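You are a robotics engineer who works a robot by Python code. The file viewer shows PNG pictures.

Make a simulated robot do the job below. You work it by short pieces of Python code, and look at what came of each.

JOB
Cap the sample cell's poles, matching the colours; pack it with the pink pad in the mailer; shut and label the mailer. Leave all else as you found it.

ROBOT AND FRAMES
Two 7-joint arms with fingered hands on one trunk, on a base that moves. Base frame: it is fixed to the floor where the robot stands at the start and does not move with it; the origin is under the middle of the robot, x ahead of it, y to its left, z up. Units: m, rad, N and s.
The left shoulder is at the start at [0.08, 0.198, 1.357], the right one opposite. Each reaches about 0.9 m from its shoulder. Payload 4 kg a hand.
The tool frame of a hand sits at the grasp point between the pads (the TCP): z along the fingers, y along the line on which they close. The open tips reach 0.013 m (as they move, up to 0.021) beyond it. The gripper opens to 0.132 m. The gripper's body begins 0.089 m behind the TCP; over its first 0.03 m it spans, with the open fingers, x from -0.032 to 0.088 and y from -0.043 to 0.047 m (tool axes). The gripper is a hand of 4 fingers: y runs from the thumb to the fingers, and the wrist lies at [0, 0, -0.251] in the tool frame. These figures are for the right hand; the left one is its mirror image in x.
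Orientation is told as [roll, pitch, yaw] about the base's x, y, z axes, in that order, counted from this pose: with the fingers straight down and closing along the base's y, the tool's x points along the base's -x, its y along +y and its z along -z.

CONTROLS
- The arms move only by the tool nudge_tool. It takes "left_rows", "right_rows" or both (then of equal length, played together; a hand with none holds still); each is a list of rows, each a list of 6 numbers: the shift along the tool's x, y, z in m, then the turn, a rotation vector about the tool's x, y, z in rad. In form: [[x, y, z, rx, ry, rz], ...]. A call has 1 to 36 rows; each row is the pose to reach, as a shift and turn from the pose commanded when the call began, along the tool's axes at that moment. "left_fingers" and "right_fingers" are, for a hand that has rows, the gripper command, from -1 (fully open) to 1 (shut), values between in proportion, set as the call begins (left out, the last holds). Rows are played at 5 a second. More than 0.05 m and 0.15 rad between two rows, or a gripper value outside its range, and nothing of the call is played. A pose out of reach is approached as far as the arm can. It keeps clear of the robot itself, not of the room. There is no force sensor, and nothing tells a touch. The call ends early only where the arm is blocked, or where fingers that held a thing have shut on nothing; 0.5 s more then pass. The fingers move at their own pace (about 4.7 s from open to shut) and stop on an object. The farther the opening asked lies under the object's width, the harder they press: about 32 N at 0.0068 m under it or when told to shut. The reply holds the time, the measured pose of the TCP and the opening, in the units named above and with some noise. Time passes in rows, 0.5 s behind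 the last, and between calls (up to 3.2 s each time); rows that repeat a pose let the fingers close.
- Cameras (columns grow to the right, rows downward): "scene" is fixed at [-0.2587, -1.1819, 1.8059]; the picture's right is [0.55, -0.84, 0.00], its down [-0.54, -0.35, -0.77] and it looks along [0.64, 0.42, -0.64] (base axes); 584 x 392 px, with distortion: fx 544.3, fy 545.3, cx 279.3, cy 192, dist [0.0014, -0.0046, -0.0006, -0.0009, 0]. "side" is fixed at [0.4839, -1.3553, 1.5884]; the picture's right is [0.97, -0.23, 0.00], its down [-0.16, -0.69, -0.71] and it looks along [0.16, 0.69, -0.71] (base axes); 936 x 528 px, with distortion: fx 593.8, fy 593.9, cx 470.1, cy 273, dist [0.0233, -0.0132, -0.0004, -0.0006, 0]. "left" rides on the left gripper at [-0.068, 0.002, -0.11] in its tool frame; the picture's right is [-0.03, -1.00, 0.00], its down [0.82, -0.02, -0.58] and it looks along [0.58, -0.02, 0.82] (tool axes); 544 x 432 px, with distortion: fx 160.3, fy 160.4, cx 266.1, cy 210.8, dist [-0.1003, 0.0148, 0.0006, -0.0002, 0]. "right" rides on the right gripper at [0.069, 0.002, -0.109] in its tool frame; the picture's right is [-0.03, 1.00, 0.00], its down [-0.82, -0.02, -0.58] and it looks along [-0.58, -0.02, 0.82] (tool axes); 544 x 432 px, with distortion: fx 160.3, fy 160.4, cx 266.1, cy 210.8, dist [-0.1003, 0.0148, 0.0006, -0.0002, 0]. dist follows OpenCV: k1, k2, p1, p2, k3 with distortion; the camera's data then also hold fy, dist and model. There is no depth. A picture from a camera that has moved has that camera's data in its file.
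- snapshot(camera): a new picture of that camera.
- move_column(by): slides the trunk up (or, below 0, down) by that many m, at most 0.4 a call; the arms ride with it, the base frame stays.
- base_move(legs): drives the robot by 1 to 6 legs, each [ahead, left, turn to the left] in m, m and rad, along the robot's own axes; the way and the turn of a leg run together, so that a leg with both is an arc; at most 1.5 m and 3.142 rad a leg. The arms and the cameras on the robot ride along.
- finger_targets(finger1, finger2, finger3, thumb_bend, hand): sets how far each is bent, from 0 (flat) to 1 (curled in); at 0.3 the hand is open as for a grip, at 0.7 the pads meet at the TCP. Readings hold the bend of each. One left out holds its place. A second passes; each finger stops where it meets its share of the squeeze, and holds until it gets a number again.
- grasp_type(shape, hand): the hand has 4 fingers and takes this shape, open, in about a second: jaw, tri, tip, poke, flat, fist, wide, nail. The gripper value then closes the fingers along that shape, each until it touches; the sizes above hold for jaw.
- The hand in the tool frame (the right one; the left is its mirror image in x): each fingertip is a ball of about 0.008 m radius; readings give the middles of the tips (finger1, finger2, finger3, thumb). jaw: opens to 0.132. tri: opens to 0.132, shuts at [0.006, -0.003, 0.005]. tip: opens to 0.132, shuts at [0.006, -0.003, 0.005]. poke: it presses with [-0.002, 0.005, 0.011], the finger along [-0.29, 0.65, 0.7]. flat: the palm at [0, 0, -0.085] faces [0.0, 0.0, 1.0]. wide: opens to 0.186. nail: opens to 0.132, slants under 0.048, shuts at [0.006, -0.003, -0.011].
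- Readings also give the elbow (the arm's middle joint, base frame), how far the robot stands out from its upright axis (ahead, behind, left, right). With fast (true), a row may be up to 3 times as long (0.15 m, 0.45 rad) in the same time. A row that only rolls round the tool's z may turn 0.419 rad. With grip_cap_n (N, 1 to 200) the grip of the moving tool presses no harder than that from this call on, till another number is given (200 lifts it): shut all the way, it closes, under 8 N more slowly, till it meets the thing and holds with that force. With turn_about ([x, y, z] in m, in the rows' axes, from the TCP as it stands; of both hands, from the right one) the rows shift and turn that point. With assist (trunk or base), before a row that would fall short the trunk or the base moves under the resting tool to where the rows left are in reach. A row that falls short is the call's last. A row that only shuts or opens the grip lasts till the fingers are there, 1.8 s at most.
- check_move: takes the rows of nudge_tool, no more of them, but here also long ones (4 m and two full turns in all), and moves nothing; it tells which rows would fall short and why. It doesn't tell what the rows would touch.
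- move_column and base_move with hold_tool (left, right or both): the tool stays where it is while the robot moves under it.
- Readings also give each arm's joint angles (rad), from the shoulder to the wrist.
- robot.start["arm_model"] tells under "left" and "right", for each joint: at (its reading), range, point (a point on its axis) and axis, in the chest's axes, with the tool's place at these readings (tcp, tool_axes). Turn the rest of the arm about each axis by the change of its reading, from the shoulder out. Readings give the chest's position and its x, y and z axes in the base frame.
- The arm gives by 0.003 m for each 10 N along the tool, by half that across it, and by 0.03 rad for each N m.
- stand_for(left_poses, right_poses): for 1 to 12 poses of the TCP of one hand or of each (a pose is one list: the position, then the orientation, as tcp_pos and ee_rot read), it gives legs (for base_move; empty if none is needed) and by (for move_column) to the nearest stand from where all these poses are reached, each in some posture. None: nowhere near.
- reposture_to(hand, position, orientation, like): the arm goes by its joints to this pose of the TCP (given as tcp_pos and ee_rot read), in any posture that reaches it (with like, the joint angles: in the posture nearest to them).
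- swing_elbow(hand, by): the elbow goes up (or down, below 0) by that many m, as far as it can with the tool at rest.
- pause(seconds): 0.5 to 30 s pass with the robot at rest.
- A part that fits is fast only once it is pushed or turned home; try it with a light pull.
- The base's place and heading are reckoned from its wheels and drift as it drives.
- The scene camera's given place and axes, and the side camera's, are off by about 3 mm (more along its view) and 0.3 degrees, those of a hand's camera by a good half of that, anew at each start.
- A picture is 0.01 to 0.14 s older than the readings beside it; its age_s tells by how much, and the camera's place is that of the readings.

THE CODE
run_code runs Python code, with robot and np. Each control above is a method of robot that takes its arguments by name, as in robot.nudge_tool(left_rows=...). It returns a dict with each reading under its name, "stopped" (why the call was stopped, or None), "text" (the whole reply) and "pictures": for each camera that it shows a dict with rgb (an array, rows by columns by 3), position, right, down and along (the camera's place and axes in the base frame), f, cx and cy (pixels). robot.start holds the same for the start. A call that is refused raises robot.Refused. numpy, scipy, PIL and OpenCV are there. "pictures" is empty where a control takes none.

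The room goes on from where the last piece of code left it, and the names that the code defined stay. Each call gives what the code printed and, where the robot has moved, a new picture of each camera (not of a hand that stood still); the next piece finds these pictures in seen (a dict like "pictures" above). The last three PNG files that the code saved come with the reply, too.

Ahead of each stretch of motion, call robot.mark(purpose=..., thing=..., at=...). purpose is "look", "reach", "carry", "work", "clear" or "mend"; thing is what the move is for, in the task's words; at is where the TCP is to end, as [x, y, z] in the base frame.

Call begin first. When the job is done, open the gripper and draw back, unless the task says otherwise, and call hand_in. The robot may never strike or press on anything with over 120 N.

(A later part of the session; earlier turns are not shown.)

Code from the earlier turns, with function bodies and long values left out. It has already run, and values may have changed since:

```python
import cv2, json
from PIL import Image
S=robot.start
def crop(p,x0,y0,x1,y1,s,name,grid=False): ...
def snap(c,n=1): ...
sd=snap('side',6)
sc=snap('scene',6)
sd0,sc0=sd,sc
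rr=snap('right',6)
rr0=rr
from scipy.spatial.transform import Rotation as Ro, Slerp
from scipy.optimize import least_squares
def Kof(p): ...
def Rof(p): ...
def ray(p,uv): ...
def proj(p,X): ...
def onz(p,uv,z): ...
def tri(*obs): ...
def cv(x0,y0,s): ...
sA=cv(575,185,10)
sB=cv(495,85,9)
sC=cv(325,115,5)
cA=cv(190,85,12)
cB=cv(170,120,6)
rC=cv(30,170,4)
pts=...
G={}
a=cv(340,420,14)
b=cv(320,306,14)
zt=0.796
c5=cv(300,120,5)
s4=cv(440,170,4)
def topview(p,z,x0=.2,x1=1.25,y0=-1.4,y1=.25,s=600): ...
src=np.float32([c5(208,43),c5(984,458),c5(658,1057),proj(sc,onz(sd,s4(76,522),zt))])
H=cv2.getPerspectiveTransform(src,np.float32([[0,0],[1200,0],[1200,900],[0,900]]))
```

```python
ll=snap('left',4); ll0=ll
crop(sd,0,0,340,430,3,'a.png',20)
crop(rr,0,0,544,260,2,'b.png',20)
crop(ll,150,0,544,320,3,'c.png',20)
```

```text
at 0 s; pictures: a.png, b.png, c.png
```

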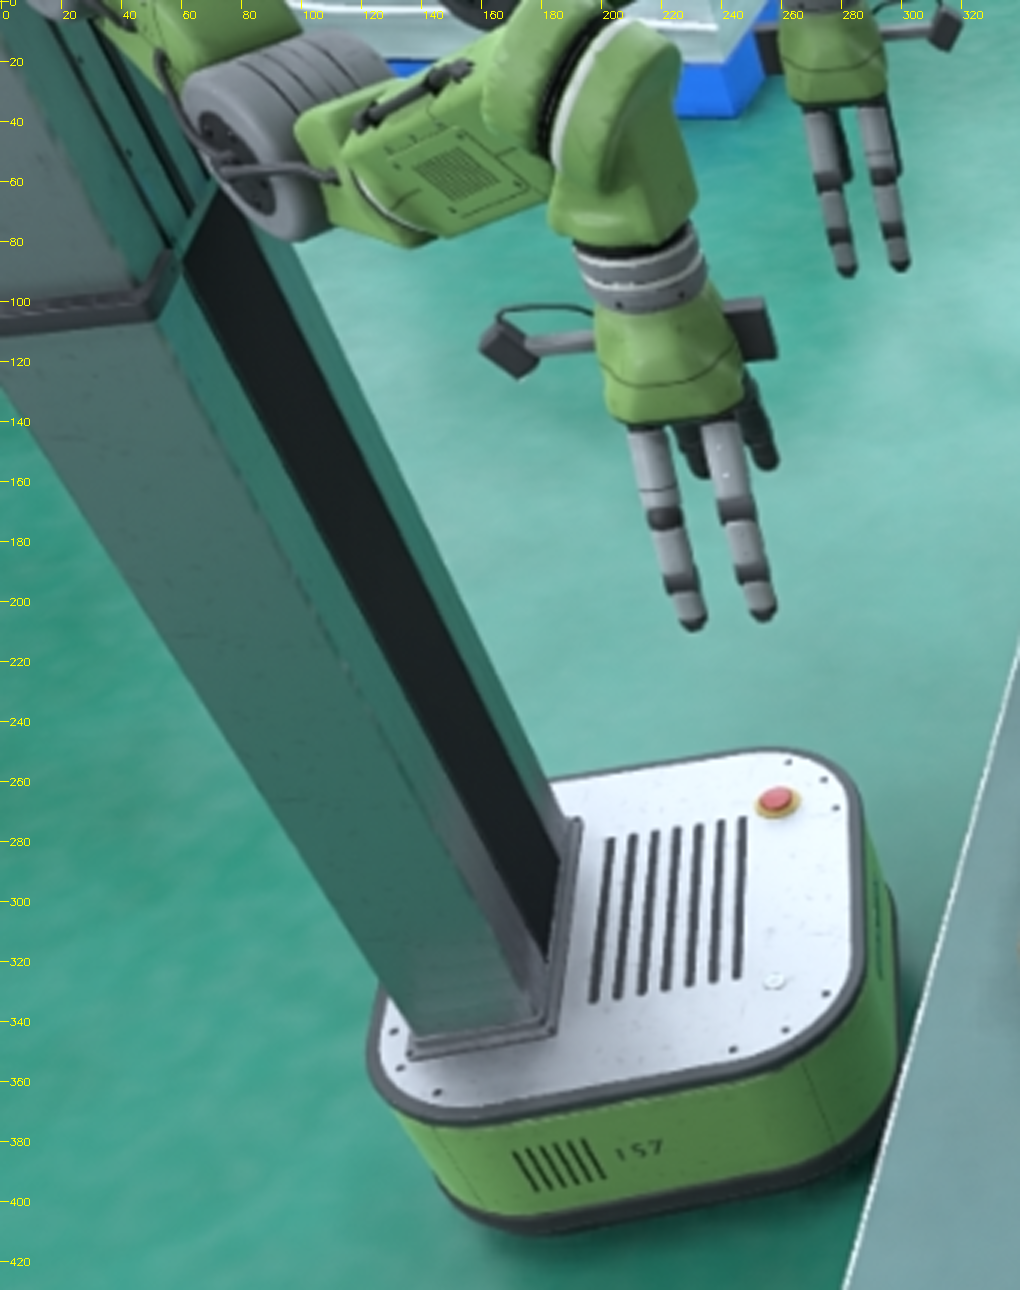

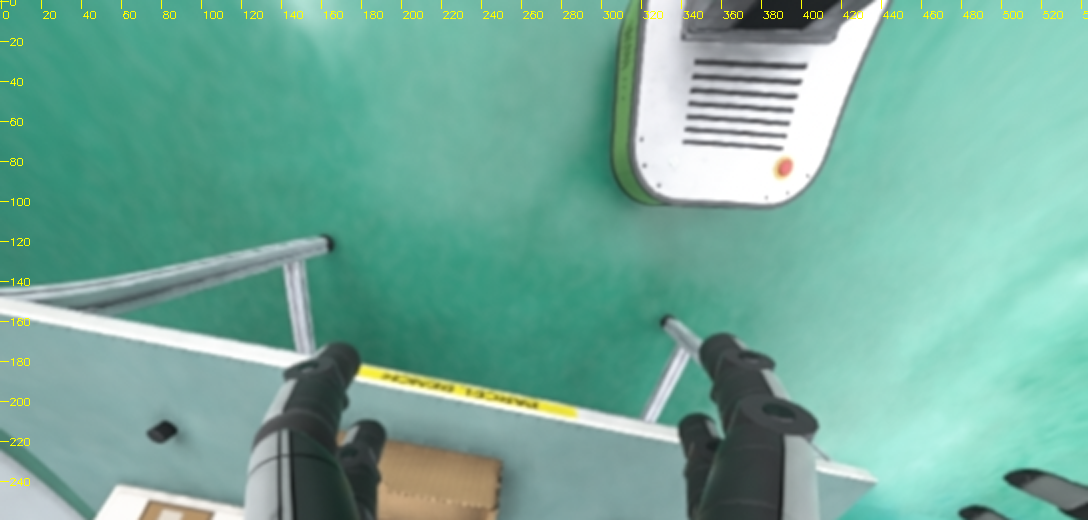

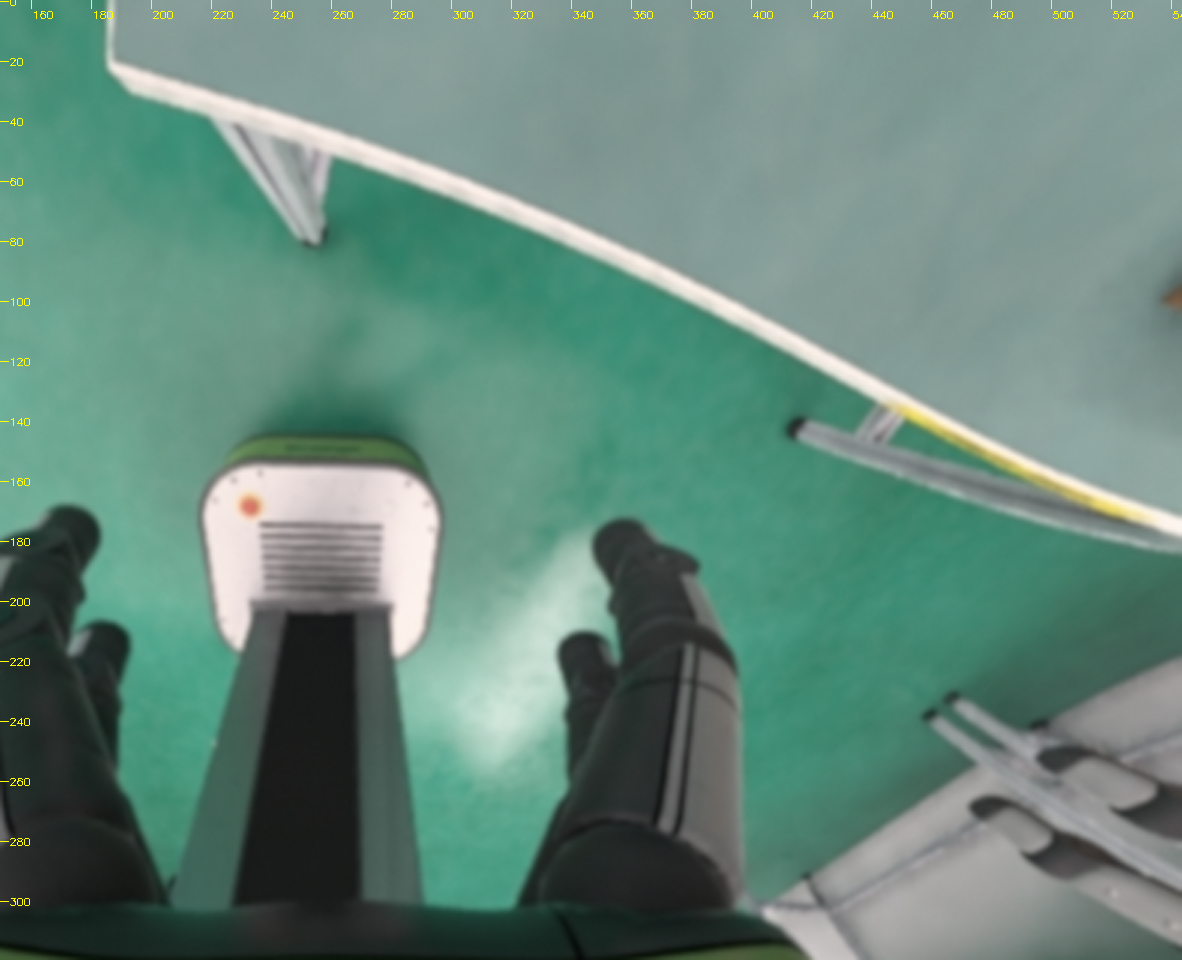

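```python
a=cv(0,0,3); b=cv(0,0,2); c=cv(150,0,3)
print('estop',tri((sd,a(776,798)),(rr,b(785,167)),(ll,c(250,506))))
print('colFR',tri((sd,a(556,1032)),(rr,b(682,42)),(ll,c(393,603))))
print('colFL',tri((sd,a(582,820)),(rr,b(835,44)),(ll,c(250,600))))
print('legR',tri((rr,b(328,243)),(ll,c(797,429))),'legL',tri((rr,b(667,321)),(ll,c(314,238)),(sc,(142,321))))
def onx(p,uv,x,ax=0):
    o,d=ray(p,uv); return o+d*(x-o[ax])/d[ax]
print('basefront',onz(sd,a(865,900),.25),'baseside',onz(sd,a(620,1100),.25))
print('sleeve',onx(sd,a(155,320),-0.14,1))
# hand tips check
def Rrpy(rpy): return Ro.from_euler('xyz',rpy).as_matrix()@np.diag([-1,1,-1.])
def rpyR(R): return Ro.from_matrix(R@np.diag([-1,1,-1.])).as_euler('xyz')
for h in ['left','right']:
    T=np.array(S[h+'_tcp_pos'])+np.array(S[h+'_fingertips'])@Rrpy(S[h+'_ee_rot']).T
    print(h,(proj(sd,T)+.5)*3)
    print((proj({'left':ll,'right':rr}[h],T)))
TH=-0.2535
Rt=Ro.from_euler('z',TH).as_matrix()
for k,v in G.items(): print(k,Rt.T@v)
import inspect
print([m for m in dir(robot) if not m.startswith('_')])
```

```text
estop (array([0.1394, 0.1321, 0.2481]), [array([0.6, 0.4]), array([0.1, 0.2]), array([-0. ,  0.5])])
colFR (array([-0.0589, -0.142 ,  0.2455]), [array([0.5, 0. ]), array([ 0.1, -0.5]), array([ 0., -0.])])
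colFL (array([-0.0588,  0.1519,  0.247 ]), [array([ 0.7, -0.9]), array([-1.2, -0.5]), array([-0.3,  0.1])])
legR (array([ 0.2916, -1.0845, -0.0086]), [array([-0. ,  0.1]), array([-0.,  0.])]) legL (array([ 0.5754,  0.0275, -0.0114]), [array([ 0. , -0.9]), array([ 0.1, -0.7]), array([ 0.3, -0.7])])
basefront [ 0.2272 -0.0407  0.25  ] baseside [ 0.0056 -0.2416  0.25  ]
sleeve [-0.0661 -0.14    0.9895]
left [[895.4311 166.3348]
 [846.8025 169.9081]
 [850.7631 261.7583]
 [902.9269 257.5633]]
[[173.0364 176.382 ]
 [183.5674 213.6164]
 [343.6661 216.485 ]
 [357.0496 180.3349]]
right [[707.1215 464.1577]
 [769.3897 456.8473]
 [766.9399 603.7716]
 [697.9394 614.4442]]
[[357.4016 177.916 ]
 [345.8441 214.6727]
 [185.1015 219.0643]
 [171.2551 182.8879]]
tablefar [1.1366 0.2161 0.7882]
prn_top_FR [0.9049 0.0194 0.8663]
prn_top_BR [1.0121 0.0041 0.8647]
prn_top_BL [1.0322 0.1213 0.8646]
prn_bot_FR [0.9041 0.0186 0.7951]
prn_bot_BR [1.0122 0.0031 0.7936]
lab_FL [0.8877 0.1223 0.8684]
lab_FR [0.8736 0.0453 0.8673]
lab_BL [1.0013 0.1029 0.8701]
lab_BR [0.9884 0.0253 0.8685]
redtop [1.0753 0.0416 0.813 ]
pad_FL [ 0.6885 -0.0619  0.8152]
pad_FR [ 0.6801 -0.1696  0.8143]
pad_FRb [ 0.6804 -0.162   0.7958]
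pad_BL [ 0.8574 -0.078   0.8175]
pad_BR [ 0.8494 -0.1868  0.8167]
box_FLt [ 0.5872 -0.334   0.8688]
box_FRt [ 0.5888 -0.5764  0.8705]
box_FRb [ 0.5885 -0.5748  0.7976]
box_BRb [ 0.7445 -0.5744  0.7972]
box_BRt [ 0.744  -0.5726  0.8679]
wingLtip [ 0.7412 -0.2816  0.9899]
wingRtip [ 0.7431 -0.6248  0.9904]
lidRtop [ 0.7423 -0.5587  1.0188]
cellTL [ 1.0301 -0.2911  0.8851]
cellBL [ 1.0299 -0.2925  0.7953]
blackpole [ 1.0494 -0.3045  0.8948]
['Refused', 'start']
at 0 s; pictures: none, as the robot has not moved
```

```python
AM=S['arm_model']
def rod(a,t):
    K=np.array([[0,-a[2],a[1]],[a[2],0,-a[0]],[-a[1],a[0],0]]); return np.eye(3)+np.sin(t)*K+(1-np.cos(t))*K@K
for h in AM:
    m=AM[h]; m['A']=np.array(m['axis']); m['A']/=np.linalg.norm(m['A'],axis=1)[:,None]; m['P']=np.array(m['point']); m['rg']=np.array(m['range'])
def fk(h,q):
    m=AM[h]; R=np.eye(3); t=np.zeros(3); pts=[]
    for i in range(7):
        pts.append(R@m['P'][i]+t)
        Ri=rod(m['A'][i],q[i]-m['at'][i]); ti=m['P'][i]-Ri@m['P'][i]
        t=R@ti+t; R=R@Ri
    return R@np.array(m['tcp'])+t, R@np.array(m['tool_axes']).T, np.array(pts)
def ik(h,p,R,q0,w=1e-3,marg=0.02):
    rg=AM[h]['rg']; q0=np.clip(q0,rg[:,0]+marg+1e-4,rg[:,1]-marg-1e-4)
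    def f(q):
        pp,RR,_=fk(h,q); return np.r_[pp-p,0.25*Ro.from_matrix(RR@R.T).as_rotvec(),w*(q-q0)]
    s=least_squares(f,q0,bounds=(rg[:,0]+marg,rg[:,1]-marg),max_nfev=60)
    return s.x,np.linalg.norm(s.fun[:6])
def Rz(d): return Ro.from_euler('z',d,degrees=True).as_matrix()
def Ry(d): return Ro.from_euler('y',d,degrees=True).as_matrix()
def Rx(d): return Ro.from_euler('x',d,degrees=True).as_matrix()
D0=np.diag([-1,1,-1.])
import time;t0=time.time()
for dz in [-.4,-.35,-.3,-.25,-.2,-.15]:
    out=[]
    for r in [.1,.15,.2,.25,.3,.35,.4,.5,.55,.6]:
        q,e=ik('left',np.array([.078+r,.199,dz-.251]),D0,np.array([0,-.3,1.15,1.2,1.85,2.7,-1.5]))
        out.append('%.2f:%s'%(r,'ok' if e<.001 else '--'))
    print(dz,out)
print(time.time()-t0)
print(ik('left',np.array([.078+.4,.199,-.3-.251]),D0,np.array([0,-.3,1.15,1.2,1.85,2.7,-1.5])))
print(ik('right',np.array([.078+.4,-.199,-.3-.251]),D0,np.array([0,-.3,1.15,1.2,1.85,2.7,-1.5])))
```

```text
-0.4 ['0.10:ok', '0.15:ok', '0.20:ok', '0.25:ok', '0.30:ok', '0.35:ok', '0.40:ok', '0.50:ok', '0.55:--', '0.60:--']
-0.35 ['0.10:ok', '0.15:ok', '0.20:ok', '0.25:ok', '0.30:ok', '0.35:ok', '0.40:ok', '0.50:ok', '0.55:--', '0.60:--']
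-0.3 ['0.10:ok', '0.15:ok', '0.20:ok', '0.25:ok', '0.30:ok', '0.35:ok', '0.40:ok', '0.50:ok', '0.55:ok', '0.60:--']
-0.25 ['0.10:ok', '0.15:ok', '0.20:ok', '0.25:ok', '0.30:ok', '0.35:ok', '0.40:ok', '0.50:ok', '0.55:ok', '0.60:--']
-0.2 ['0.10:ok', '0.15:ok', '0.20:ok', '0.25:ok', '0.30:ok', '0.35:ok', '0.40:ok', '0.50:ok', '0.55:ok', '0.60:ok']
-0.15 ['0.10:ok', '0.15:ok', '0.20:ok', '0.25:ok', '0.30:ok', '0.35:ok', '0.40:ok', '0.50:ok', '0.55:ok', '0.60:ok']
1.9337115287780762
(array([ 0.0011, -0.1901,  0.7866,  1.0378,  2.4766,  2.0043, -2.2359]), np.float64(7.084494519581645e-06))
(array([ 0.0062, -0.0842,  0.5393,  1.2393,  2.4291,  2.0938,  0.8511]), np.float64(1.9188517349337012e-05))
at 0 s; pictures: none, as the robot has not moved
```

```python
from scipy.interpolate import PchipInterpolator, CubicSpline
from scipy.spatial.transform import RotationSpline
# T = bench frame.  T = CR @ O + Ct
CR=Rt.T.copy(); Ct=np.zeros(3)
def toO(p): return CR.T@(np.array(p,float)-Ct)
def picT(p,fixed):
    R,t=(Rt.T,np.zeros(3)) if fixed else (CR,Ct)
    q=dict(p); q['position']=R@p['position']+t
    for k in ['right','down','along']: q[k]=R@p[k]
    return q
def look(c,n=4):
    ps=[robot.snapshot(camera=c)['pictures'][c] for i in range(n)]
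    p=dict(ps[-1]); p['rgb']=np.clip(np.mean([q['rgb'].astype(float) for q in ps],0)+.5,0,255).astype(np.uint8)
    for k in ['position','right','down','along']: p[k]=np.mean([q[k] for q in ps],0)
    return picT(p,c in('scene','side'))
SD0=picT(sd0,1); SC0=picT(sc0,1); RR0=picT(rr0,0)
last=dict(S); CMD={}
def meas(h,r=None):
    r=r or last; return CR@np.array(r[h+'_tcp_pos'])+Ct, CR@Rrpy(r[h+'_ee_rot'])
def sync(hs=('left','right')):
    for h in hs: CMD[h]=meas(h)
sync()
def upd(r):
    global last
    last=dict(last); last.update(r); return r
def show(hs=('left','right')):
    print('t',last['time'],'stopped',last['stopped'])
    for h in hs:
        p,R=meas(h); print(h,p,'rpy',np.degrees(rpyR(R)).round(1),'err',(p-CMD[h][0]).round(4),np.degrees(Ro.from_matrix(R@CMD[h][1].T).as_rotvec()).round(1),'w',last[h+'_gripper_width'],'q',np.array(last[h+'_joint angles']).round(2),'elb',(CR@np.array(last[h+'_elbow'])+Ct).round(3))
def mark(purpose,thing,at): robot.mark(purpose=purpose,thing=thing,at=[float(x) for x in toO(at)])
def dense(start,wps,v=.04,w=.13):
    W=[start]+list(wps); Pp=np.array([x[0] for x in W],float); Rs=Ro.from_matrix([x[1] for x in W])
    d=np.maximum(np.linalg.norm(np.diff(Pp,axis=0),axis=1)/v,(Rs[1:]*Rs[:-1].inv()).magnitude()/w)+1e-4
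    s=np.r_[0,np.cumsum(d)]
    return s,PchipInterpolator(s,Pp),Slerp(s,Rs)
def path(start,wps,v=.04,w=.13,n=None,ease=True):
    s,fp,fr=dense(start,wps,v,w); L=s[-1]
    N=n or int(np.ceil(L+(2 if ease else 0)))
    while True:
        wt=np.ones(N)
        if ease and N>=4: wt[0]=.45; wt[-1]=.3; wt[-2]=.65; wt[1]=.85
        u=np.clip(np.cumsum(wt)/wt.sum()*L,0,L)
        out=[(fp(x),fr(x).as_matrix()) for x in u]
        pp=np.array([start[0]]+[o[0] for o in out]); rr_=Ro.from_matrix([start[1]]+[o[1] for o in out])
        if np.linalg.norm(np.diff(pp,axis=0),axis=1).max()<.049 and (rr_[1:]*rr_[:-1].inv()).magnitude().max()<.147: return out
        N+=1
def rows(h,poses):
    p0,R0=CMD[h]; out=[];prev=np.zeros(3)
    for p,R in poses:
        rv=Ro.from_matrix(R0.T@R).as_rotvec(); a=np.linalg.norm(rv)
        if a>1e-6:
            alt=rv*(1-2*np.pi/a)
            if np.linalg.norm(alt-prev)<np.linalg.norm(rv-prev): rv=alt
        prev=rv; out.append([float(x) for x in np.r_[R0.T@(p-p0),rv]])
    return out
def pad2(L,R):
    if L and R:
        n=max(len(L),len(R)); L=L+[L[-1]]*(n-len(L)); R=R+[R[-1]]*(n-len(R))
    return L,R
def check(L=None,R=None):
    L,R=pad2(L,R); kw={}
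    if L: kw['left_rows']=rows('left',L)
    if R: kw['right_rows']=rows('right',R)
    r=robot.check_move(**kw); print(len(L or R),'rows:',r['text']); return r
def play(L=None,R=None,lf=None,rf=None,quiet=False,**kw):
    L,R=pad2(L,R)
    if L: kw['left_rows']=rows('left',L)
    if R: kw['right_rows']=rows('right',R)
    if lf is not None: kw['left_fingers']=float(lf)
    if rf is not None: kw['right_fingers']=float(rf)
    r=upd(robot.nudge_tool(**kw))
    hs=[h for h,x in(('left',L),('right',R)) if x]
    if L: CMD['left']=L[-1]
    if R: CMD['right']=R[-1]
    if not quiet: show(hs)
    if r['stopped']: print(r['text']); sync(hs)
    return r
def chestT(r=None):
    r=r or last; return CR@np.array(r['chest position'])+Ct, CR@np.array(r['chest axes']).T
def simarm(h,poses,q0=None,stand=None,every=1,pr=True):
    c,Rc=chestT() if stand is None else (np.array(stand[:3],float),Rz(stand[3] if len(stand)>3 else 0))
    q=np.array(last[h+'_joint angles'] if q0 is None else q0,float); Q=[]
    for i,(p,R) in enumerate(poses):
        q,e=ik(h,Rc.T@(np.array(p)-c),Rc.T@R,q); pts=fk(h,q)[2]@Rc.T+c; Q.append((q,e,pts))
        if pr and (i%every==0 or i==len(poses)-1 or e>.002): print(i,'e%.3f'%e,q.round(2),'elb',pts[3].round(2),'wr',pts[5].round(2))
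    return Q
V=lambda *a:np.array(a,float)
A=(.50,-.36,1.357); B=(.24,-.36,1.357)
Q=simarm('left',[(V(.97,-.03,1.0),D0),(V(1.075,.042,.81),Rz(5)@D0),(V(1.08,-.2,.96),Rz(5)@D0),(V(1.087,-.407,.905),D0),(V(1.068,-.356,.86),Rz(111)@D0),(V(1.068,-.356,.86),Rz(-69)@D0)],stand=A)
Q=simarm('right',[(V(.70,-.86,.98),D0)],stand=A)
print(CMD)
```

```text
0 e0.000 [ 0.32 -0.3   1.45  0.83  2.05  2.63 -2.98] elb [ 0.69 -0.12  1.16] wr [ 0.97 -0.03  1.25]
1 e0.000 [ 0.39  0.51  0.43  0.48  2.62  1.71 -2.39] elb [ 0.8  -0.07  1.14] wr [1.07 0.04 1.06]
2 e0.000 [-0.08  0.17  1.05  0.61  2.29  2.31 -2.26] elb [ 0.78 -0.18  1.17] wr [ 1.08 -0.2   1.21]
3 e0.000 [-0.45  0.57  0.56  0.49  2.49  1.98 -1.77] elb [ 0.81 -0.27  1.18] wr [ 1.09 -0.41  1.16]
4 e0.000 [-0.38  0.42  0.44  0.79  2.46  2.03  0.07] elb [ 0.78 -0.24  1.12] wr [ 1.07 -0.36  1.11]
5 e0.000 [-0.38  0.34  0.8   0.39  2.56  1.85 -2.98] elb [ 0.79 -0.24  1.16] wr [ 1.07 -0.36  1.11]
0 e0.000 [ 1.19 -0.74  1.54  1.18  2.06  2.62 -0.7 ] elb [ 0.59 -0.59  1.14] wr [ 0.7  -0.86  1.23]
{'left': (array([0.3849, 0.056 , 0.9722]), array([[-0.9685, -0.2489, -0.0022],
       [-0.2489,  0.9685,  0.0005],
       [ 0.002 ,  0.001 , -1.    ]])), 'right': (array([ 0.4   , -0.3495,  0.9782]), array([[-0.968 , -0.2508, -0.0024],
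       [-0.2508,  0.968 ,  0.0014],
       [ 0.002 ,  0.002 , -1.    ]]))}
at 0 s; pictures: none, as the robot has not moved
```

```python
Lp=path(CMD['left'],[(CR@V(.50,.36,.98),CR@Rz(25)@D0)])
Rp=path(CMD['right'],[(CR@V(.19,-.51,.975),CR@D0)],n=len(Lp))
r=check(Lp,Rp)
print({k:v for k,v in r.items() if k not in('text','pictures')})
mark('reach','red cap',V(1.075,.042,.81))
upd(robot.grasp_type(shape='tri',hand='left')); print(last['left_fingertips'])
play(Lp,Rp,lf=1-2*.05/.132)
print(last['text'])
```

```text
13 rows: every row is in reach
left fingertips at the last pose, as now bent (base frame): [[0.483, 0.435, 0.975], [0.45, 0.42, 0.975], [0.513, 0.286, 0.975], [0.546, 0.301, 0.975]]
right fingertips at the last pose, as now bent (base frame): [[0.17, -0.434, 0.97], [0.206, -0.434, 0.97], [0.206, -0.582, 0.971], [0.17, -0.582, 0.971]]
{'stopped': None, 'every row is in reach': '', 'left fingertips at the last pose, as now bent (base frame)': [[0.483, 0.435, 0.975], [0.45, 0.42, 0.975], [0.513, 0.286, 0.975], [0.546, 0.301, 0.975]], 'right fingertips at the last pose, as now bent (base frame)': [[0.17, -0.434, 0.97], [0.206, -0.434, 0.97], [0.206, -0.582, 0.971], [0.17, -0.582, 0.971]]}
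[[-0.018, 0.0731, 0.0054], [0.0183, 0.0738, 0.0049], [0.0177, -0.0736, 0.0049], [-0.0184, -0.0742, 0.0055]]
t 4.6 stopped None
left [0.3922 0.4741 0.9781] rpy [-0.1  0.  39.6] err [-0.0015  0.0002 -0.0019] [-0.1 -0.1  0.1] w 0.049 q [ 0.37 -0.07  1.15  0.91  2.07  2.61 -2.58] elb [0.152 0.301 1.14 ]
right [ 0.3097 -0.4439  0.9755] rpy [ 0.   0.1 14.5] err [-0.0021  0.0021  0.0005] [-0.   0.1  0. ] w 0.1321 q [ 1.24 -0.73  1.53  1.18  2.07  2.61 -0.74] elb [ 0.146 -0.202  1.137]
time: 4.6
left_tcp_pos: [0.4986, 0.3606, 0.9781]
left_ee_rot: [-0.002, 0.0, 0.438]
left_gripper_width: 0.049
left_shape: tri
left_bend: [0.55, 0.55, 0.55, 0.55]
left_fingertips: [[-0.0177, 0.0323, 0.0054], [0.0176, 0.032, 0.005], [0.0174, -0.0332, 0.0049], [-0.0176, -0.0317, 0.0052]]
left_joint angles: [0.374, -0.073, 1.148, 0.908, 2.072, 2.611, -2.58]
left_elbow: [0.2224, 0.253, 1.1401]
right_tcp_pos: [0.1885, -0.5074, 0.9755]
right_ee_rot: [0.0, 0.002, 0.0]
right_gripper_width: 0.1321
right_shape: jaw
right_bend: [0.3, 0.3, 0.3, 0.3]
right_fingertips: [[0.0184, 0.0744, 0.0053], [-0.0179, 0.0743, 0.0054], [-0.0187, -0.074, 0.0046], [0.0179, -0.0744, 0.0052]]
right_joint angles: [1.237, -0.728, 1.529, 1.176, 2.07, 2.609, -0.738]
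right_elbow: [0.0906, -0.2317, 1.1368]
left joints allow a turn about the tool's z of: [0.698, -5.76]
right joints allow a turn about the tool's z of: [3.84, -2.269]
trunk travel left (down, up): [-0.766, 0.074]
robot x, y, heading: [0.0015, 0.0008, 0.001]
stands out: [0.587, 0.275, 0.433, 0.591]
chest position: [0.0012, 0.0003, 1.3565]
chest axes: [[1.0, 0.0, -0.0014], [0.0, 1.0, 0.0001], [0.0014, -0.0001, 1.0]]
at 5 s; pictures: scene, right, left, side
```

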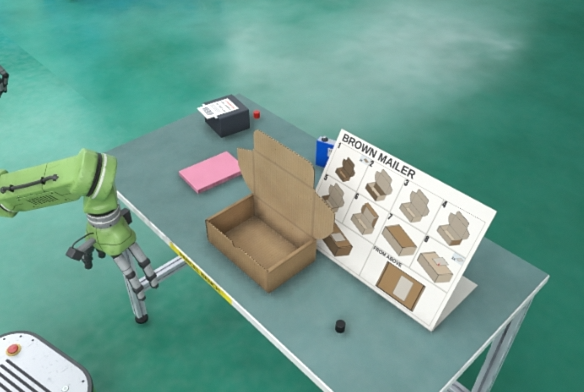

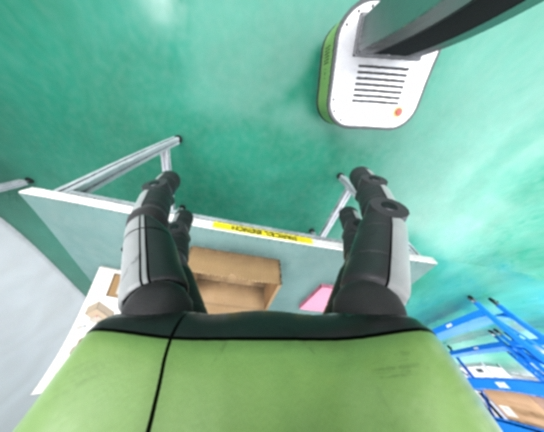

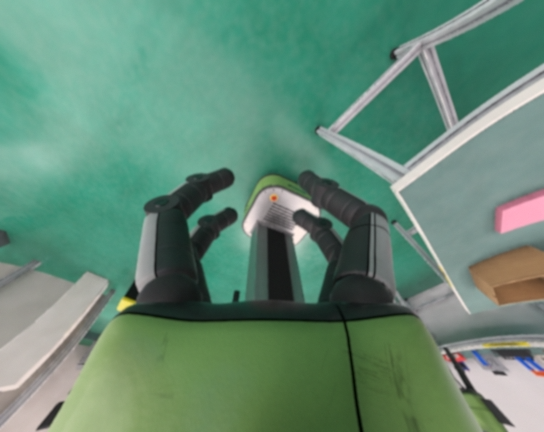

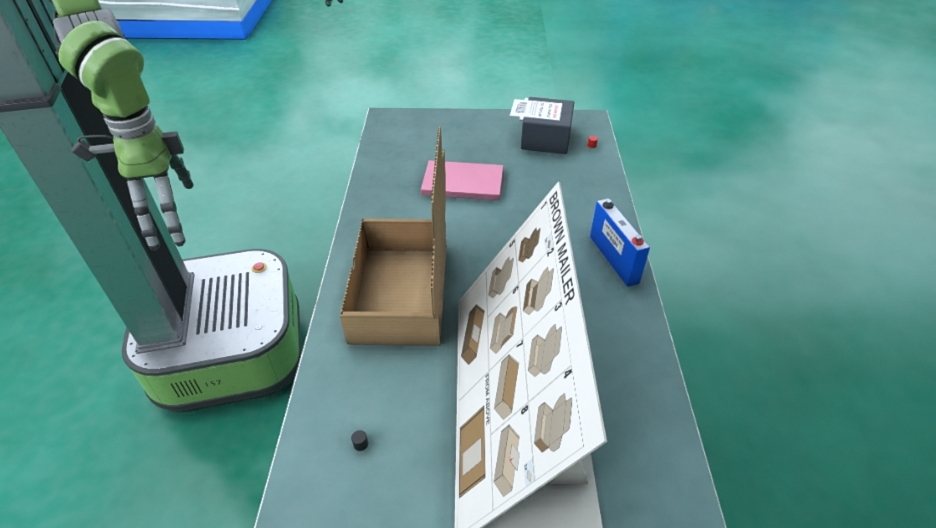

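```python
def leg_to(x,y,hd=0.):
    X,Y,H=last['robot x, y, heading']; g=toO(V(x,y,0)); Hg=np.radians(hd)+np.arctan2(CR.T[1,0],CR.T[0,0])
    d=Ro.from_euler('z',-H).as_matrix()[:2,:2]@(g[:2]-[X,Y]); a=Hg-H
    M=np.eye(2) if abs(a)<1e-5 else np.array([[np.sin(a),np.cos(a)-1],[1-np.cos(a),np.sin(a)]])/a
    v=np.linalg.solve(M,d); return [float(v[0]),float(v[1]),float(a)]
lg=leg_to(.50,-.36); print(lg)
mark('reach','red cap',V(1.0,0,.98))
upd(robot.base_move(legs=[lg])); sync(); show(); print(last['text'])
```

```text
[0.45009724093777076, -0.4226649533941176, -0.2545]
t 8.7 stopped None
left [ 0.9954 -0.0152  0.9781] rpy [-0.2 -0.1 24. ] err [0. 0. 0.] [0. 0. 0.] w 0.049 q [ 0.37 -0.08  1.15  0.91  2.07  2.61 -2.58] elb [ 0.715 -0.118  1.141]
right [ 0.6721 -0.8779  0.9756] rpy [-0.1  0.  -1. ] err [0. 0. 0.] [0. 0. 0.] w 0.1321 q [ 1.24 -0.73  1.52  1.18  2.07  2.6  -0.73] elb [ 0.576 -0.597  1.141]
time: 8.7
left_tcp_pos: [0.9598, -0.2644, 0.9781]
left_ee_rot: [-0.003, -0.002, 0.166]
left_gripper_width: 0.049
left_shape: tri
left_bend: [0.55, 0.55, 0.55, 0.55]
left_fingertips: [[-0.0177, 0.0323, 0.0054], [0.0176, 0.032, 0.005], [0.0174, -0.0332, 0.0049], [-0.0176, -0.0317, 0.0052]]
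left_joint angles: [0.374, -0.077, 1.15, 0.909, 2.072, 2.611, -2.58]
left_elbow: [0.663, -0.2934, 1.1408]
right_tcp_pos: [0.4305, -1.0184, 0.9756]
right_ee_rot: [-0.001, 0.0, -0.271]
right_gripper_width: 0.1321
right_shape: jaw
right_bend: [0.3, 0.3, 0.3, 0.3]
right_fingertips: [[0.0184, 0.0744, 0.0053], [-0.0179, 0.0743, 0.0054], [-0.0187, -0.074, 0.0046], [0.0179, -0.0744, 0.0052]]
right_joint angles: [1.237, -0.726, 1.524, 1.182, 2.073, 2.604, -0.733]
right_elbow: [0.4084, -0.722, 1.1406]
trunk travel left (down, up): [-0.766, 0.074]
robot x, y, heading: [0.3818, -0.4792, -0.272]
stands out: [0.587, 0.275, 0.432, 0.591]
chest position: [0.3856, -0.4786, 1.3572]
chest axes: [[0.9638, -0.2666, -0.0016], [0.2666, 0.9638, 0.0004], [0.0015, -0.0008, 1.0]]
at 9 s; pictures: scene, right, left, side
```

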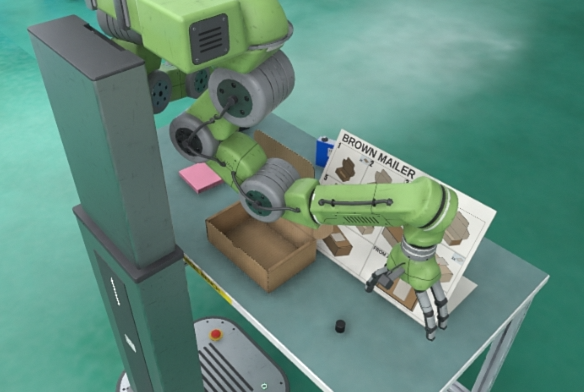

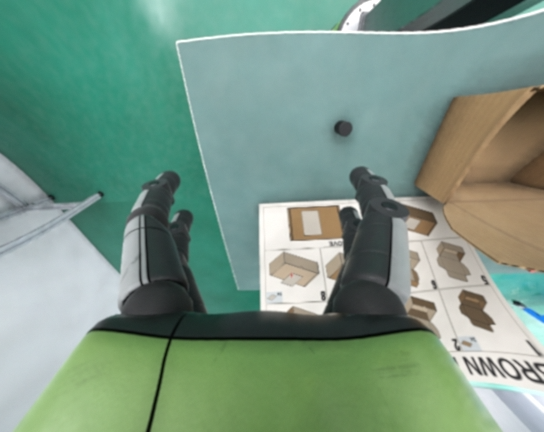

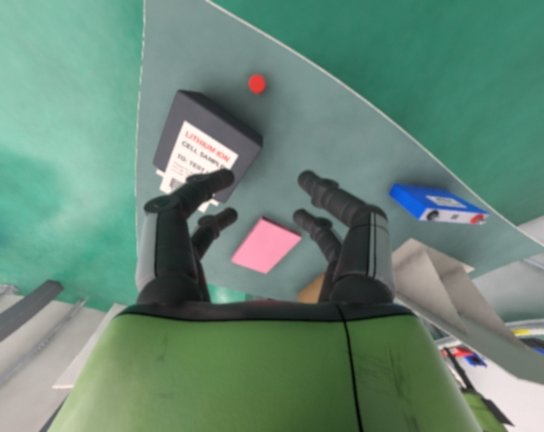

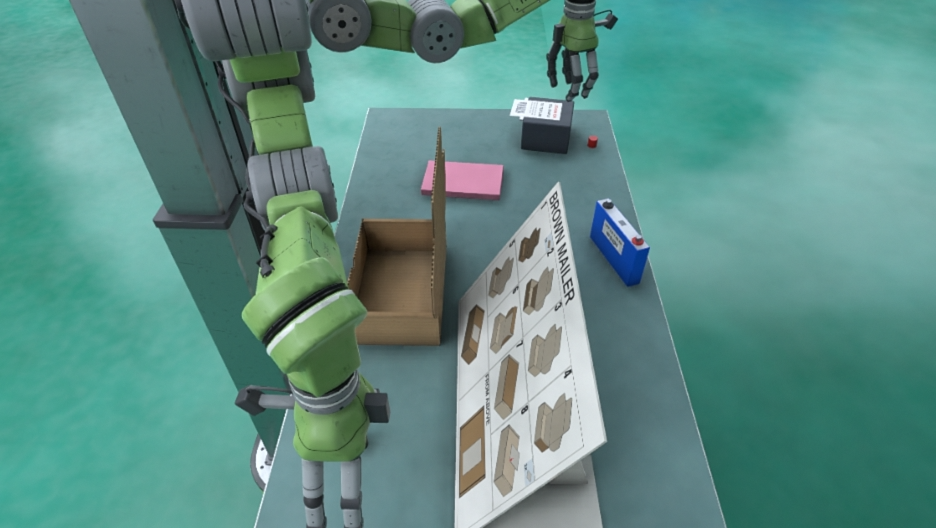

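```python
L1=look('left');R1=look('right');S1=look('side');C1=look('scene')
crop(S1,510,0,630,120,8,'a.png',10)
def over(p,X,x0,y0,x1,y1,s,name,grid=10,lines=None):
    crop(p,x0,y0,x1,y1,s,name,grid); im=np.array(Image.open(name))
    f=lambda Y:((np.atleast_2d(proj(p,Y))-[x0,y0]+.5)*s)
    if X is not None and len(X):
        for u in f(X):
            if np.all(np.abs(u)<1e4): cv2.circle(im,tuple(int(round(a)) for a in u),3,(0,255,0),1)
    for l in lines or []:
        l=np.array(l,float); l=np.vstack([np.linspace(l[i],l[i+1],8) for i in range(len(l)-1)])
        cv2.polylines(im,[np.clip(f(l),-1e4,1e4).round().astype(np.int32)],False,(0,255,0),1,cv2.LINE_AA)
    Image.fromarray(im).save(name)
GT={k:Rt.T@v for k,v in G.items()}; GT['blacktop']=Rt.T@V(.4268,-.8945,.8185)
over(L1,list(GT.values()),130,50,500,290,4,'b.png')
over(R1,list(GT.values()),250,70,544,320,4,'c.png')
```

```text
at 9 s; pictures: a.png, b.png, c.png
```

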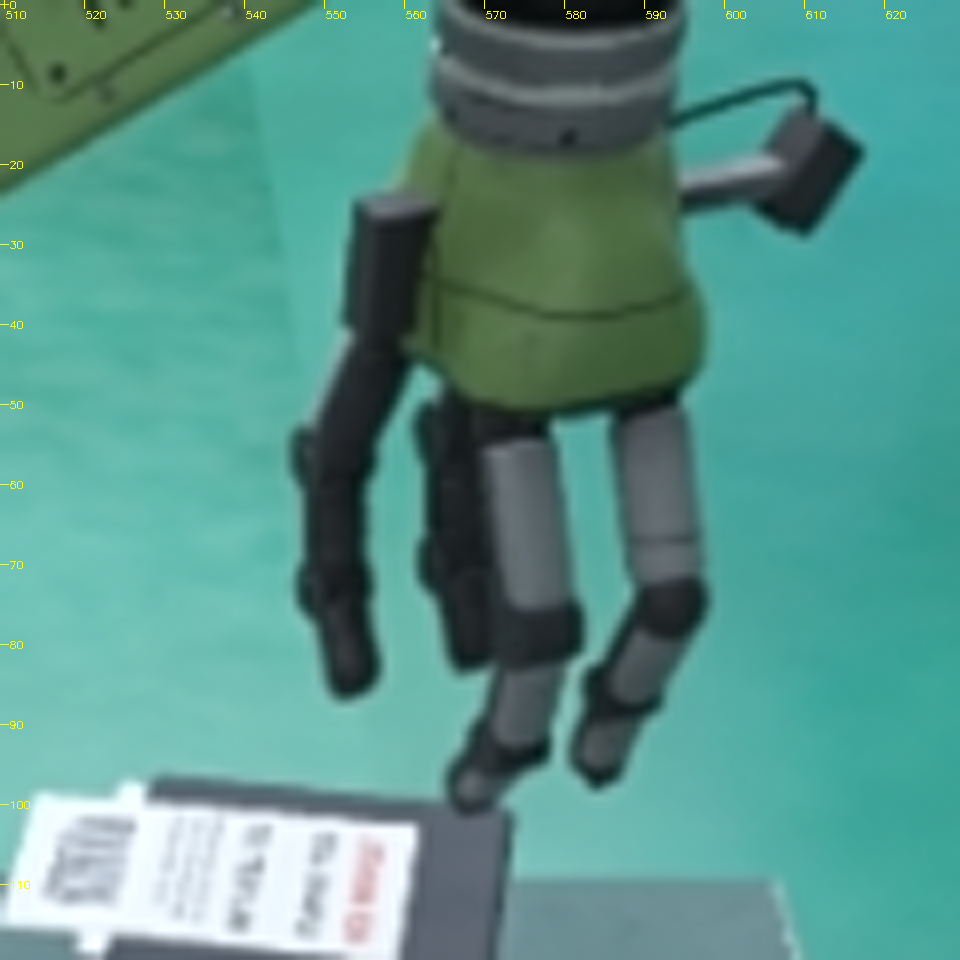

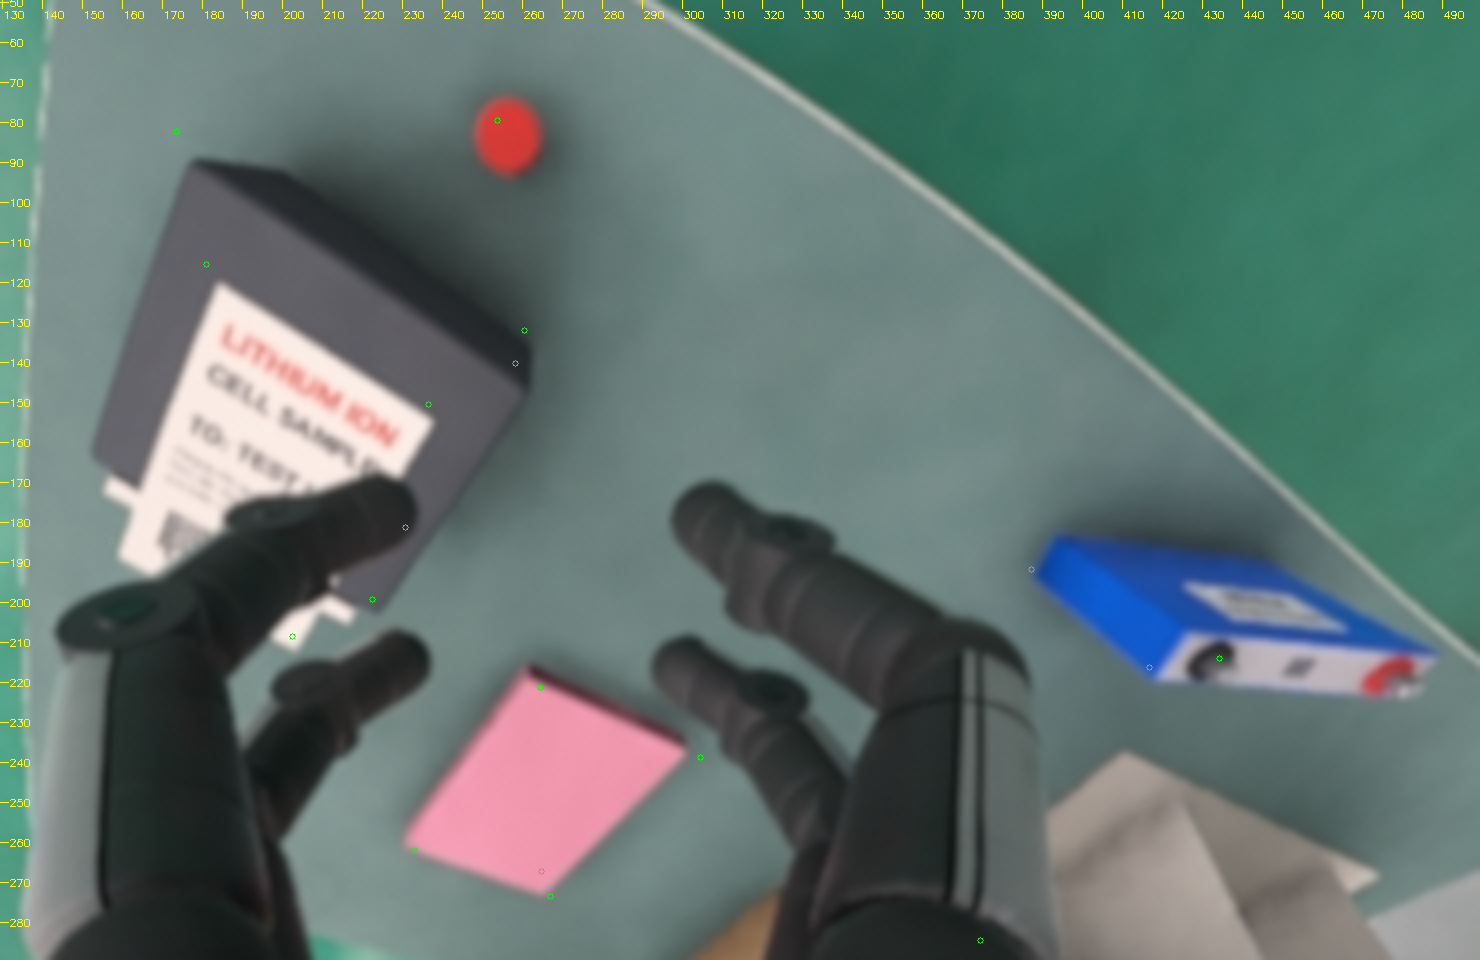

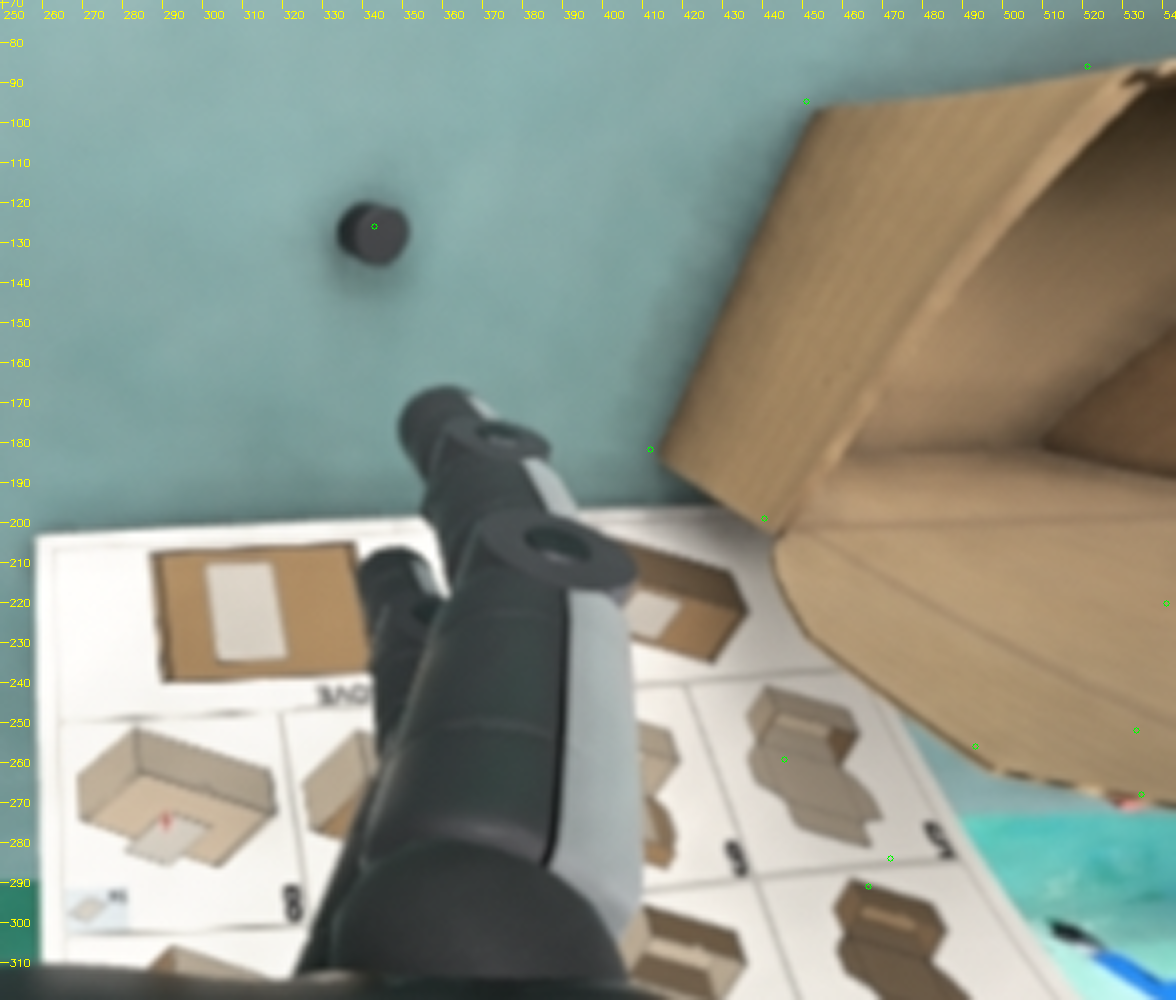

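```python
# bundle adjustment.  views: name->(pic in nominal T frame, camera, stand id)
VW={'sd0':(SD0,'side',0),'sc0':(SC0,'scene',0),'rr0':(RR0,'right',0),'ll0':(picT(ll0,0),'left',0),'L1':(L1,'left',1),'R1':(R1,'right',1)}
OBS={}
for k,o in pts.items():
    if k in('lidRtop','blackpole'): continue
    OBS[k]=[({id(sd):'sd0',id(sc):'sc0',id(rr):'rr0'}[id(p)],uv) for p,uv in o]
l=cv(130,50,4); r_=cv(250,70,4)
def add(k,v,uv): OBS.setdefault(k,[]).append((v,uv))
for k,uv in dict(redtop=(508,135),prn_top_BL=(192,156),prn_top_BR=(531,390),prn_bot_BR=(532,346),prn_top_FR=(378,614),lab_BL=(219,281),lab_BR=(435,421),lab_FL=(117,557),lab_FR=(295,650),pad_BL=(526,673),pad_BR=(687,750),pad_FL=(403,846),pad_FR=(544,896),cellTL=(1154,682),cellTLb=(1187,632),cellTRb=(1440,655),cellBRb=(1272,561)).items(): add(k,'L1',l(*uv))
add('cellTLb','sd0',sA(335,133));add('cellTRb','sd0',sA(748,620));add('cellBRb','sd0',sA(648,988))
for k,uv in dict(blacktop=(381,235),box_FRb=(818,109),box_BRb=(660,459),box_BRt=(775,538),wingRtip=(995,770),cardBR=(35,536)).items(): add(k,'R1',r_(*uv))
add('blacktop','sd0',cv(340,420,14)(264,240));add('blacktop','sc0',cv(320,306,14)(290,249));add('cardBR','sc0',c5(658,1057))
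add('estop','sd0',cv(0,0,3)(776,798));add('estop','rr0',cv(0,0,2)(785,167));add('estop','ll0',cv(150,0,3)(250,506))
add('cardTL','sd0',s4(474,47));add('cardTL','sc0',c5(208,43));add('cardTR','sd0',s4(664,1084));add('cardTR','sc0',c5(984,458))
def tips(h,r=None):
    r=r or last; p,R=meas(h,r); return p+np.array(r[h+'_fingertips'])@R.T
# points fixed to the robot: (view, point in nominal frame, stand, uv, sigma)
tl=tips('left'); FIX=[('L1',tl[i],1,l(*uv),1.) for i,uv in enumerate([(381,511),(398,661),(685,667),(709,519)])]
tr=tips('right'); FIX+=[('R1',tr[0],1,r_(440,426),1.),('R1',tr[1],1,r_(394,580),1.5)]
a=cv(510,0,8); FIX+=[('sd0',tl[i],1,a(*uv),.7) for i,uv in [(0,(473,645)),(1,(353,672)),(2,(472,787)),(3,(596,760))]]
for f in FIX: print(f[0],proj(VW[f[0]][0],f[1])-f[3])
CAMS=['side','scene','left','right']
def standT(s): return Ro.from_euler('z',s[2]).as_matrix(), V(s[0],s[1],0)+V(.5,-.36,0)-Ro.from_euler('z',s[2]).as_matrix()@V(.5,-.36,0)
def corr(p,d,s=None):
    R=Rof(p); q=dict(p); pos=p['position']+R@d[:3]; R=R@Ro.from_rotvec(d[3:]).as_matrix()
    if s is not None:
        Rs,ts=standT(s); pos=Rs@pos+ts; R=Rs@R
    q['position']=pos; q['right'],q['down'],q['along']=R.T; return q
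ONT=['prn_bot_FR','prn_bot_BR','pad_FRb','box_FRb','box_BRb','cellBL','cellBRb','tablefar']
def BA(ns):
    keys=list(OBS); X0=np.array([tri(*[(VW[v][0],uv) for v,uv in OBS[k]])[0] for k in keys])
    def unpack(x): return dict(zip(CAMS,x[:24].reshape(4,6))),np.vstack([np.zeros(3),x[24:24+3*ns].reshape(ns,3)]),x[24+3*ns],x[25+3*ns:].reshape(-1,3)
    def f(x):
        D,St,z,X=unpack(x); W={n:corr(p,D[c],St[s] if c in('left','right') else None) for n,(p,c,s) in VW.items()}
        e=[]
        for k,Xk in zip(keys,X):
            for v,uv in OBS[k]: e+=list((proj(W[v],Xk)-uv)/.5)
            if k in ONT: e.append((Xk[2]-z)/.0007)
        for v,P_,s,uv,sg in FIX:
            Rs,ts=standT(St[s]); e+=list((proj(W[v],Rs@P_+ts)-uv)/sg)
        for c in CAMS: e+=list(D[c]/(V(.003,.003,.006,.005,.005,.005)*(1 if c in('side','scene') else .55)))
        e+=list((St[1:]/V(.02,.02,.03)).ravel()); return np.array(e)
    s=least_squares(f,np.r_[np.zeros(24+3*ns),.797,X0.ravel()],loss='soft_l1',x_scale=.003)
    D,St,z,X=unpack(s.x); print('rms',np.sqrt(np.mean(s.fun**2)),'ztable',z); print(D,St)
    return D,St,z,dict(zip(keys,X))
DC,ST,ZT,GT=BA(1)
for k,v in GT.items(): print(k,v)
```

```text
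L1 [-0.1679 -1.7395]
L1 [ 0.482  -1.7726]
L1 [ 1.8471 -1.7178]
L1 [ 0.8256 -1.3595]
R1 [0.9739 0.1722]
R1 [ 0.5333 -1.0814]
sd0 [ 0.5328 -1.8406]
sd0 [ 1.2114 -2.2053]
sd0 [ 1.5399 -2.7697]
sd0 [ 0.3166 -2.8967]
rms 0.43784385471360016 ztable 0.8029524112622233
{'side': array([-0.0008,  0.0006, -0.0036,  0.0006,  0.0017, -0.0031]), 'scene': array([ 0.0002, -0.001 , -0.0002,  0.0013,  0.0031, -0.0006]), 'left': array([ 0.0004, -0.001 , -0.0029,  0.0002,  0.0024, -0.0015]), 'right': array([ 0.0013, -0.0003,  0.001 , -0.0014,  0.0003, -0.002 ])} [[ 0.      0.      0.    ]
 [-0.001  -0.0057  0.0003]]
tablefar [1.1321 0.1963 0.8028]
prn_top_FR [0.9049 0.0096 0.8742]
prn_top_BR [ 1.0099 -0.009   0.8753]
prn_top_BL [1.03   0.1062 0.8754]
prn_bot_FR [0.9044 0.0094 0.803 ]
prn_bot_BR [ 1.0109 -0.0077  0.8031]
lab_FL [0.8876 0.1108 0.8767]
lab_FR [0.8737 0.0359 0.8752]
lab_BL [1.0008 0.0904 0.8787]
lab_BR [0.9876 0.0154 0.8768]
redtop [1.0737 0.0305 0.8226]
pad_FL [ 0.6905 -0.0609  0.8155]
pad_FR [ 0.6818 -0.1706  0.8159]
pad_FRb [ 0.6821 -0.1701  0.8029]
pad_BL [ 0.8615 -0.0743  0.8155]
pad_BR [ 0.8506 -0.1843  0.8158]
box_FLt [ 0.5892 -0.3403  0.8747]
box_FRt [ 0.5908 -0.5808  0.8758]
box_FRb [ 0.5907 -0.5796  0.8029]
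box_BRb [ 0.7461 -0.5786  0.8031]
box_BRt [ 0.7458 -0.5789  0.8762]
wingLtip [ 0.742  -0.2886  0.9957]
wingRtip [ 0.7443 -0.6298  0.9957]
cellTL [ 1.0292 -0.2984  0.8927]
cellBL [ 1.0298 -0.2993  0.803 ]
cellTLb [ 1.0529 -0.2886  0.8919]
cellTRb [ 1.105  -0.4243  0.8919]
cellBRb [ 1.1065 -0.4269  0.8028]
blacktop [ 0.6406 -0.7605  0.8199]
cardBR [ 0.7792 -0.9035  0.8101]
estop [0.1025 0.1614 0.2487]
cardTL [ 0.9236 -0.4775  1.0668]
cardTR [ 0.9351 -0.8968  1.0648]
at 9 s; pictures: none, as the robot has not moved
```

```python
def apply_stand(sid,s):
    global CR,Ct,FIX
    Rs,ts=standT(s); CR=Rs@CR; Ct=Rs@Ct+ts
    for n,(p,c,k) in list(VW.items()):
        if k==sid and c in('left','right'): VW[n]=(corr(p,np.zeros(6),s),c,k)
    FIX=[(v,(Rs@P_+ts if k==sid else P_),k,uv,sg) for v,P_,k,uv,sg in FIX]
    for h in CMD: CMD[h]=(Rs@CMD[h][0]+ts,Rs@CMD[h][1])
apply_stand(1,ST[1])
PN={'left':V(-.018,0,.005),'right':V(.018,0,.005)}
def at(pt,R,off): return (np.array(pt,float)-R@off,R)
g=lambda w,full=.132:1-2*w/full
Rc=Rz(20)@D0
Lp=path(CMD['left'],[at((1.06,.024,.91),Rc,PN['left']),at((1.0737,.0305,.855),Rc,PN['left'])],v=.03)
check(Lp+[at((1.0737,.0305,.812),Rc,PN['left'])])
mark('reach','red cap',at((1.0737,.0305,.814),Rc,PN['left'])[0])
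play(Lp,lf=g(.038))
L2=look('left');S2=look('side')
over(L2,list(tips('left'))+[GT['redtop']],180,90,340,240,6,'a.png')
over(S2,list(tips('left'))+[GT['redtop']],540,70,640,160,10,'b.png')
```

```text
8 rows: every row is in reach
left fingertips at the last pose, as now bent (base frame): [[1.046, -0.202, 0.812], [1.01, -0.205, 0.812], [1.017, -0.27, 0.812], [1.052, -0.266, 0.812]]
t 10.6 stopped None
left [1.0593 0.0245 0.87  ] rpy [ 0.9 -0.1 19.8] err [0.0025 0.0002 0.01  ] [ 0.9  0.2 -0.2] w 0.0381 q [ 0.4   0.37  0.58  0.7   2.45  2.02 -2.29] elb [ 0.777 -0.093  1.13 ]
at 11 s; pictures: scene, left, side, a.png, b.png
```

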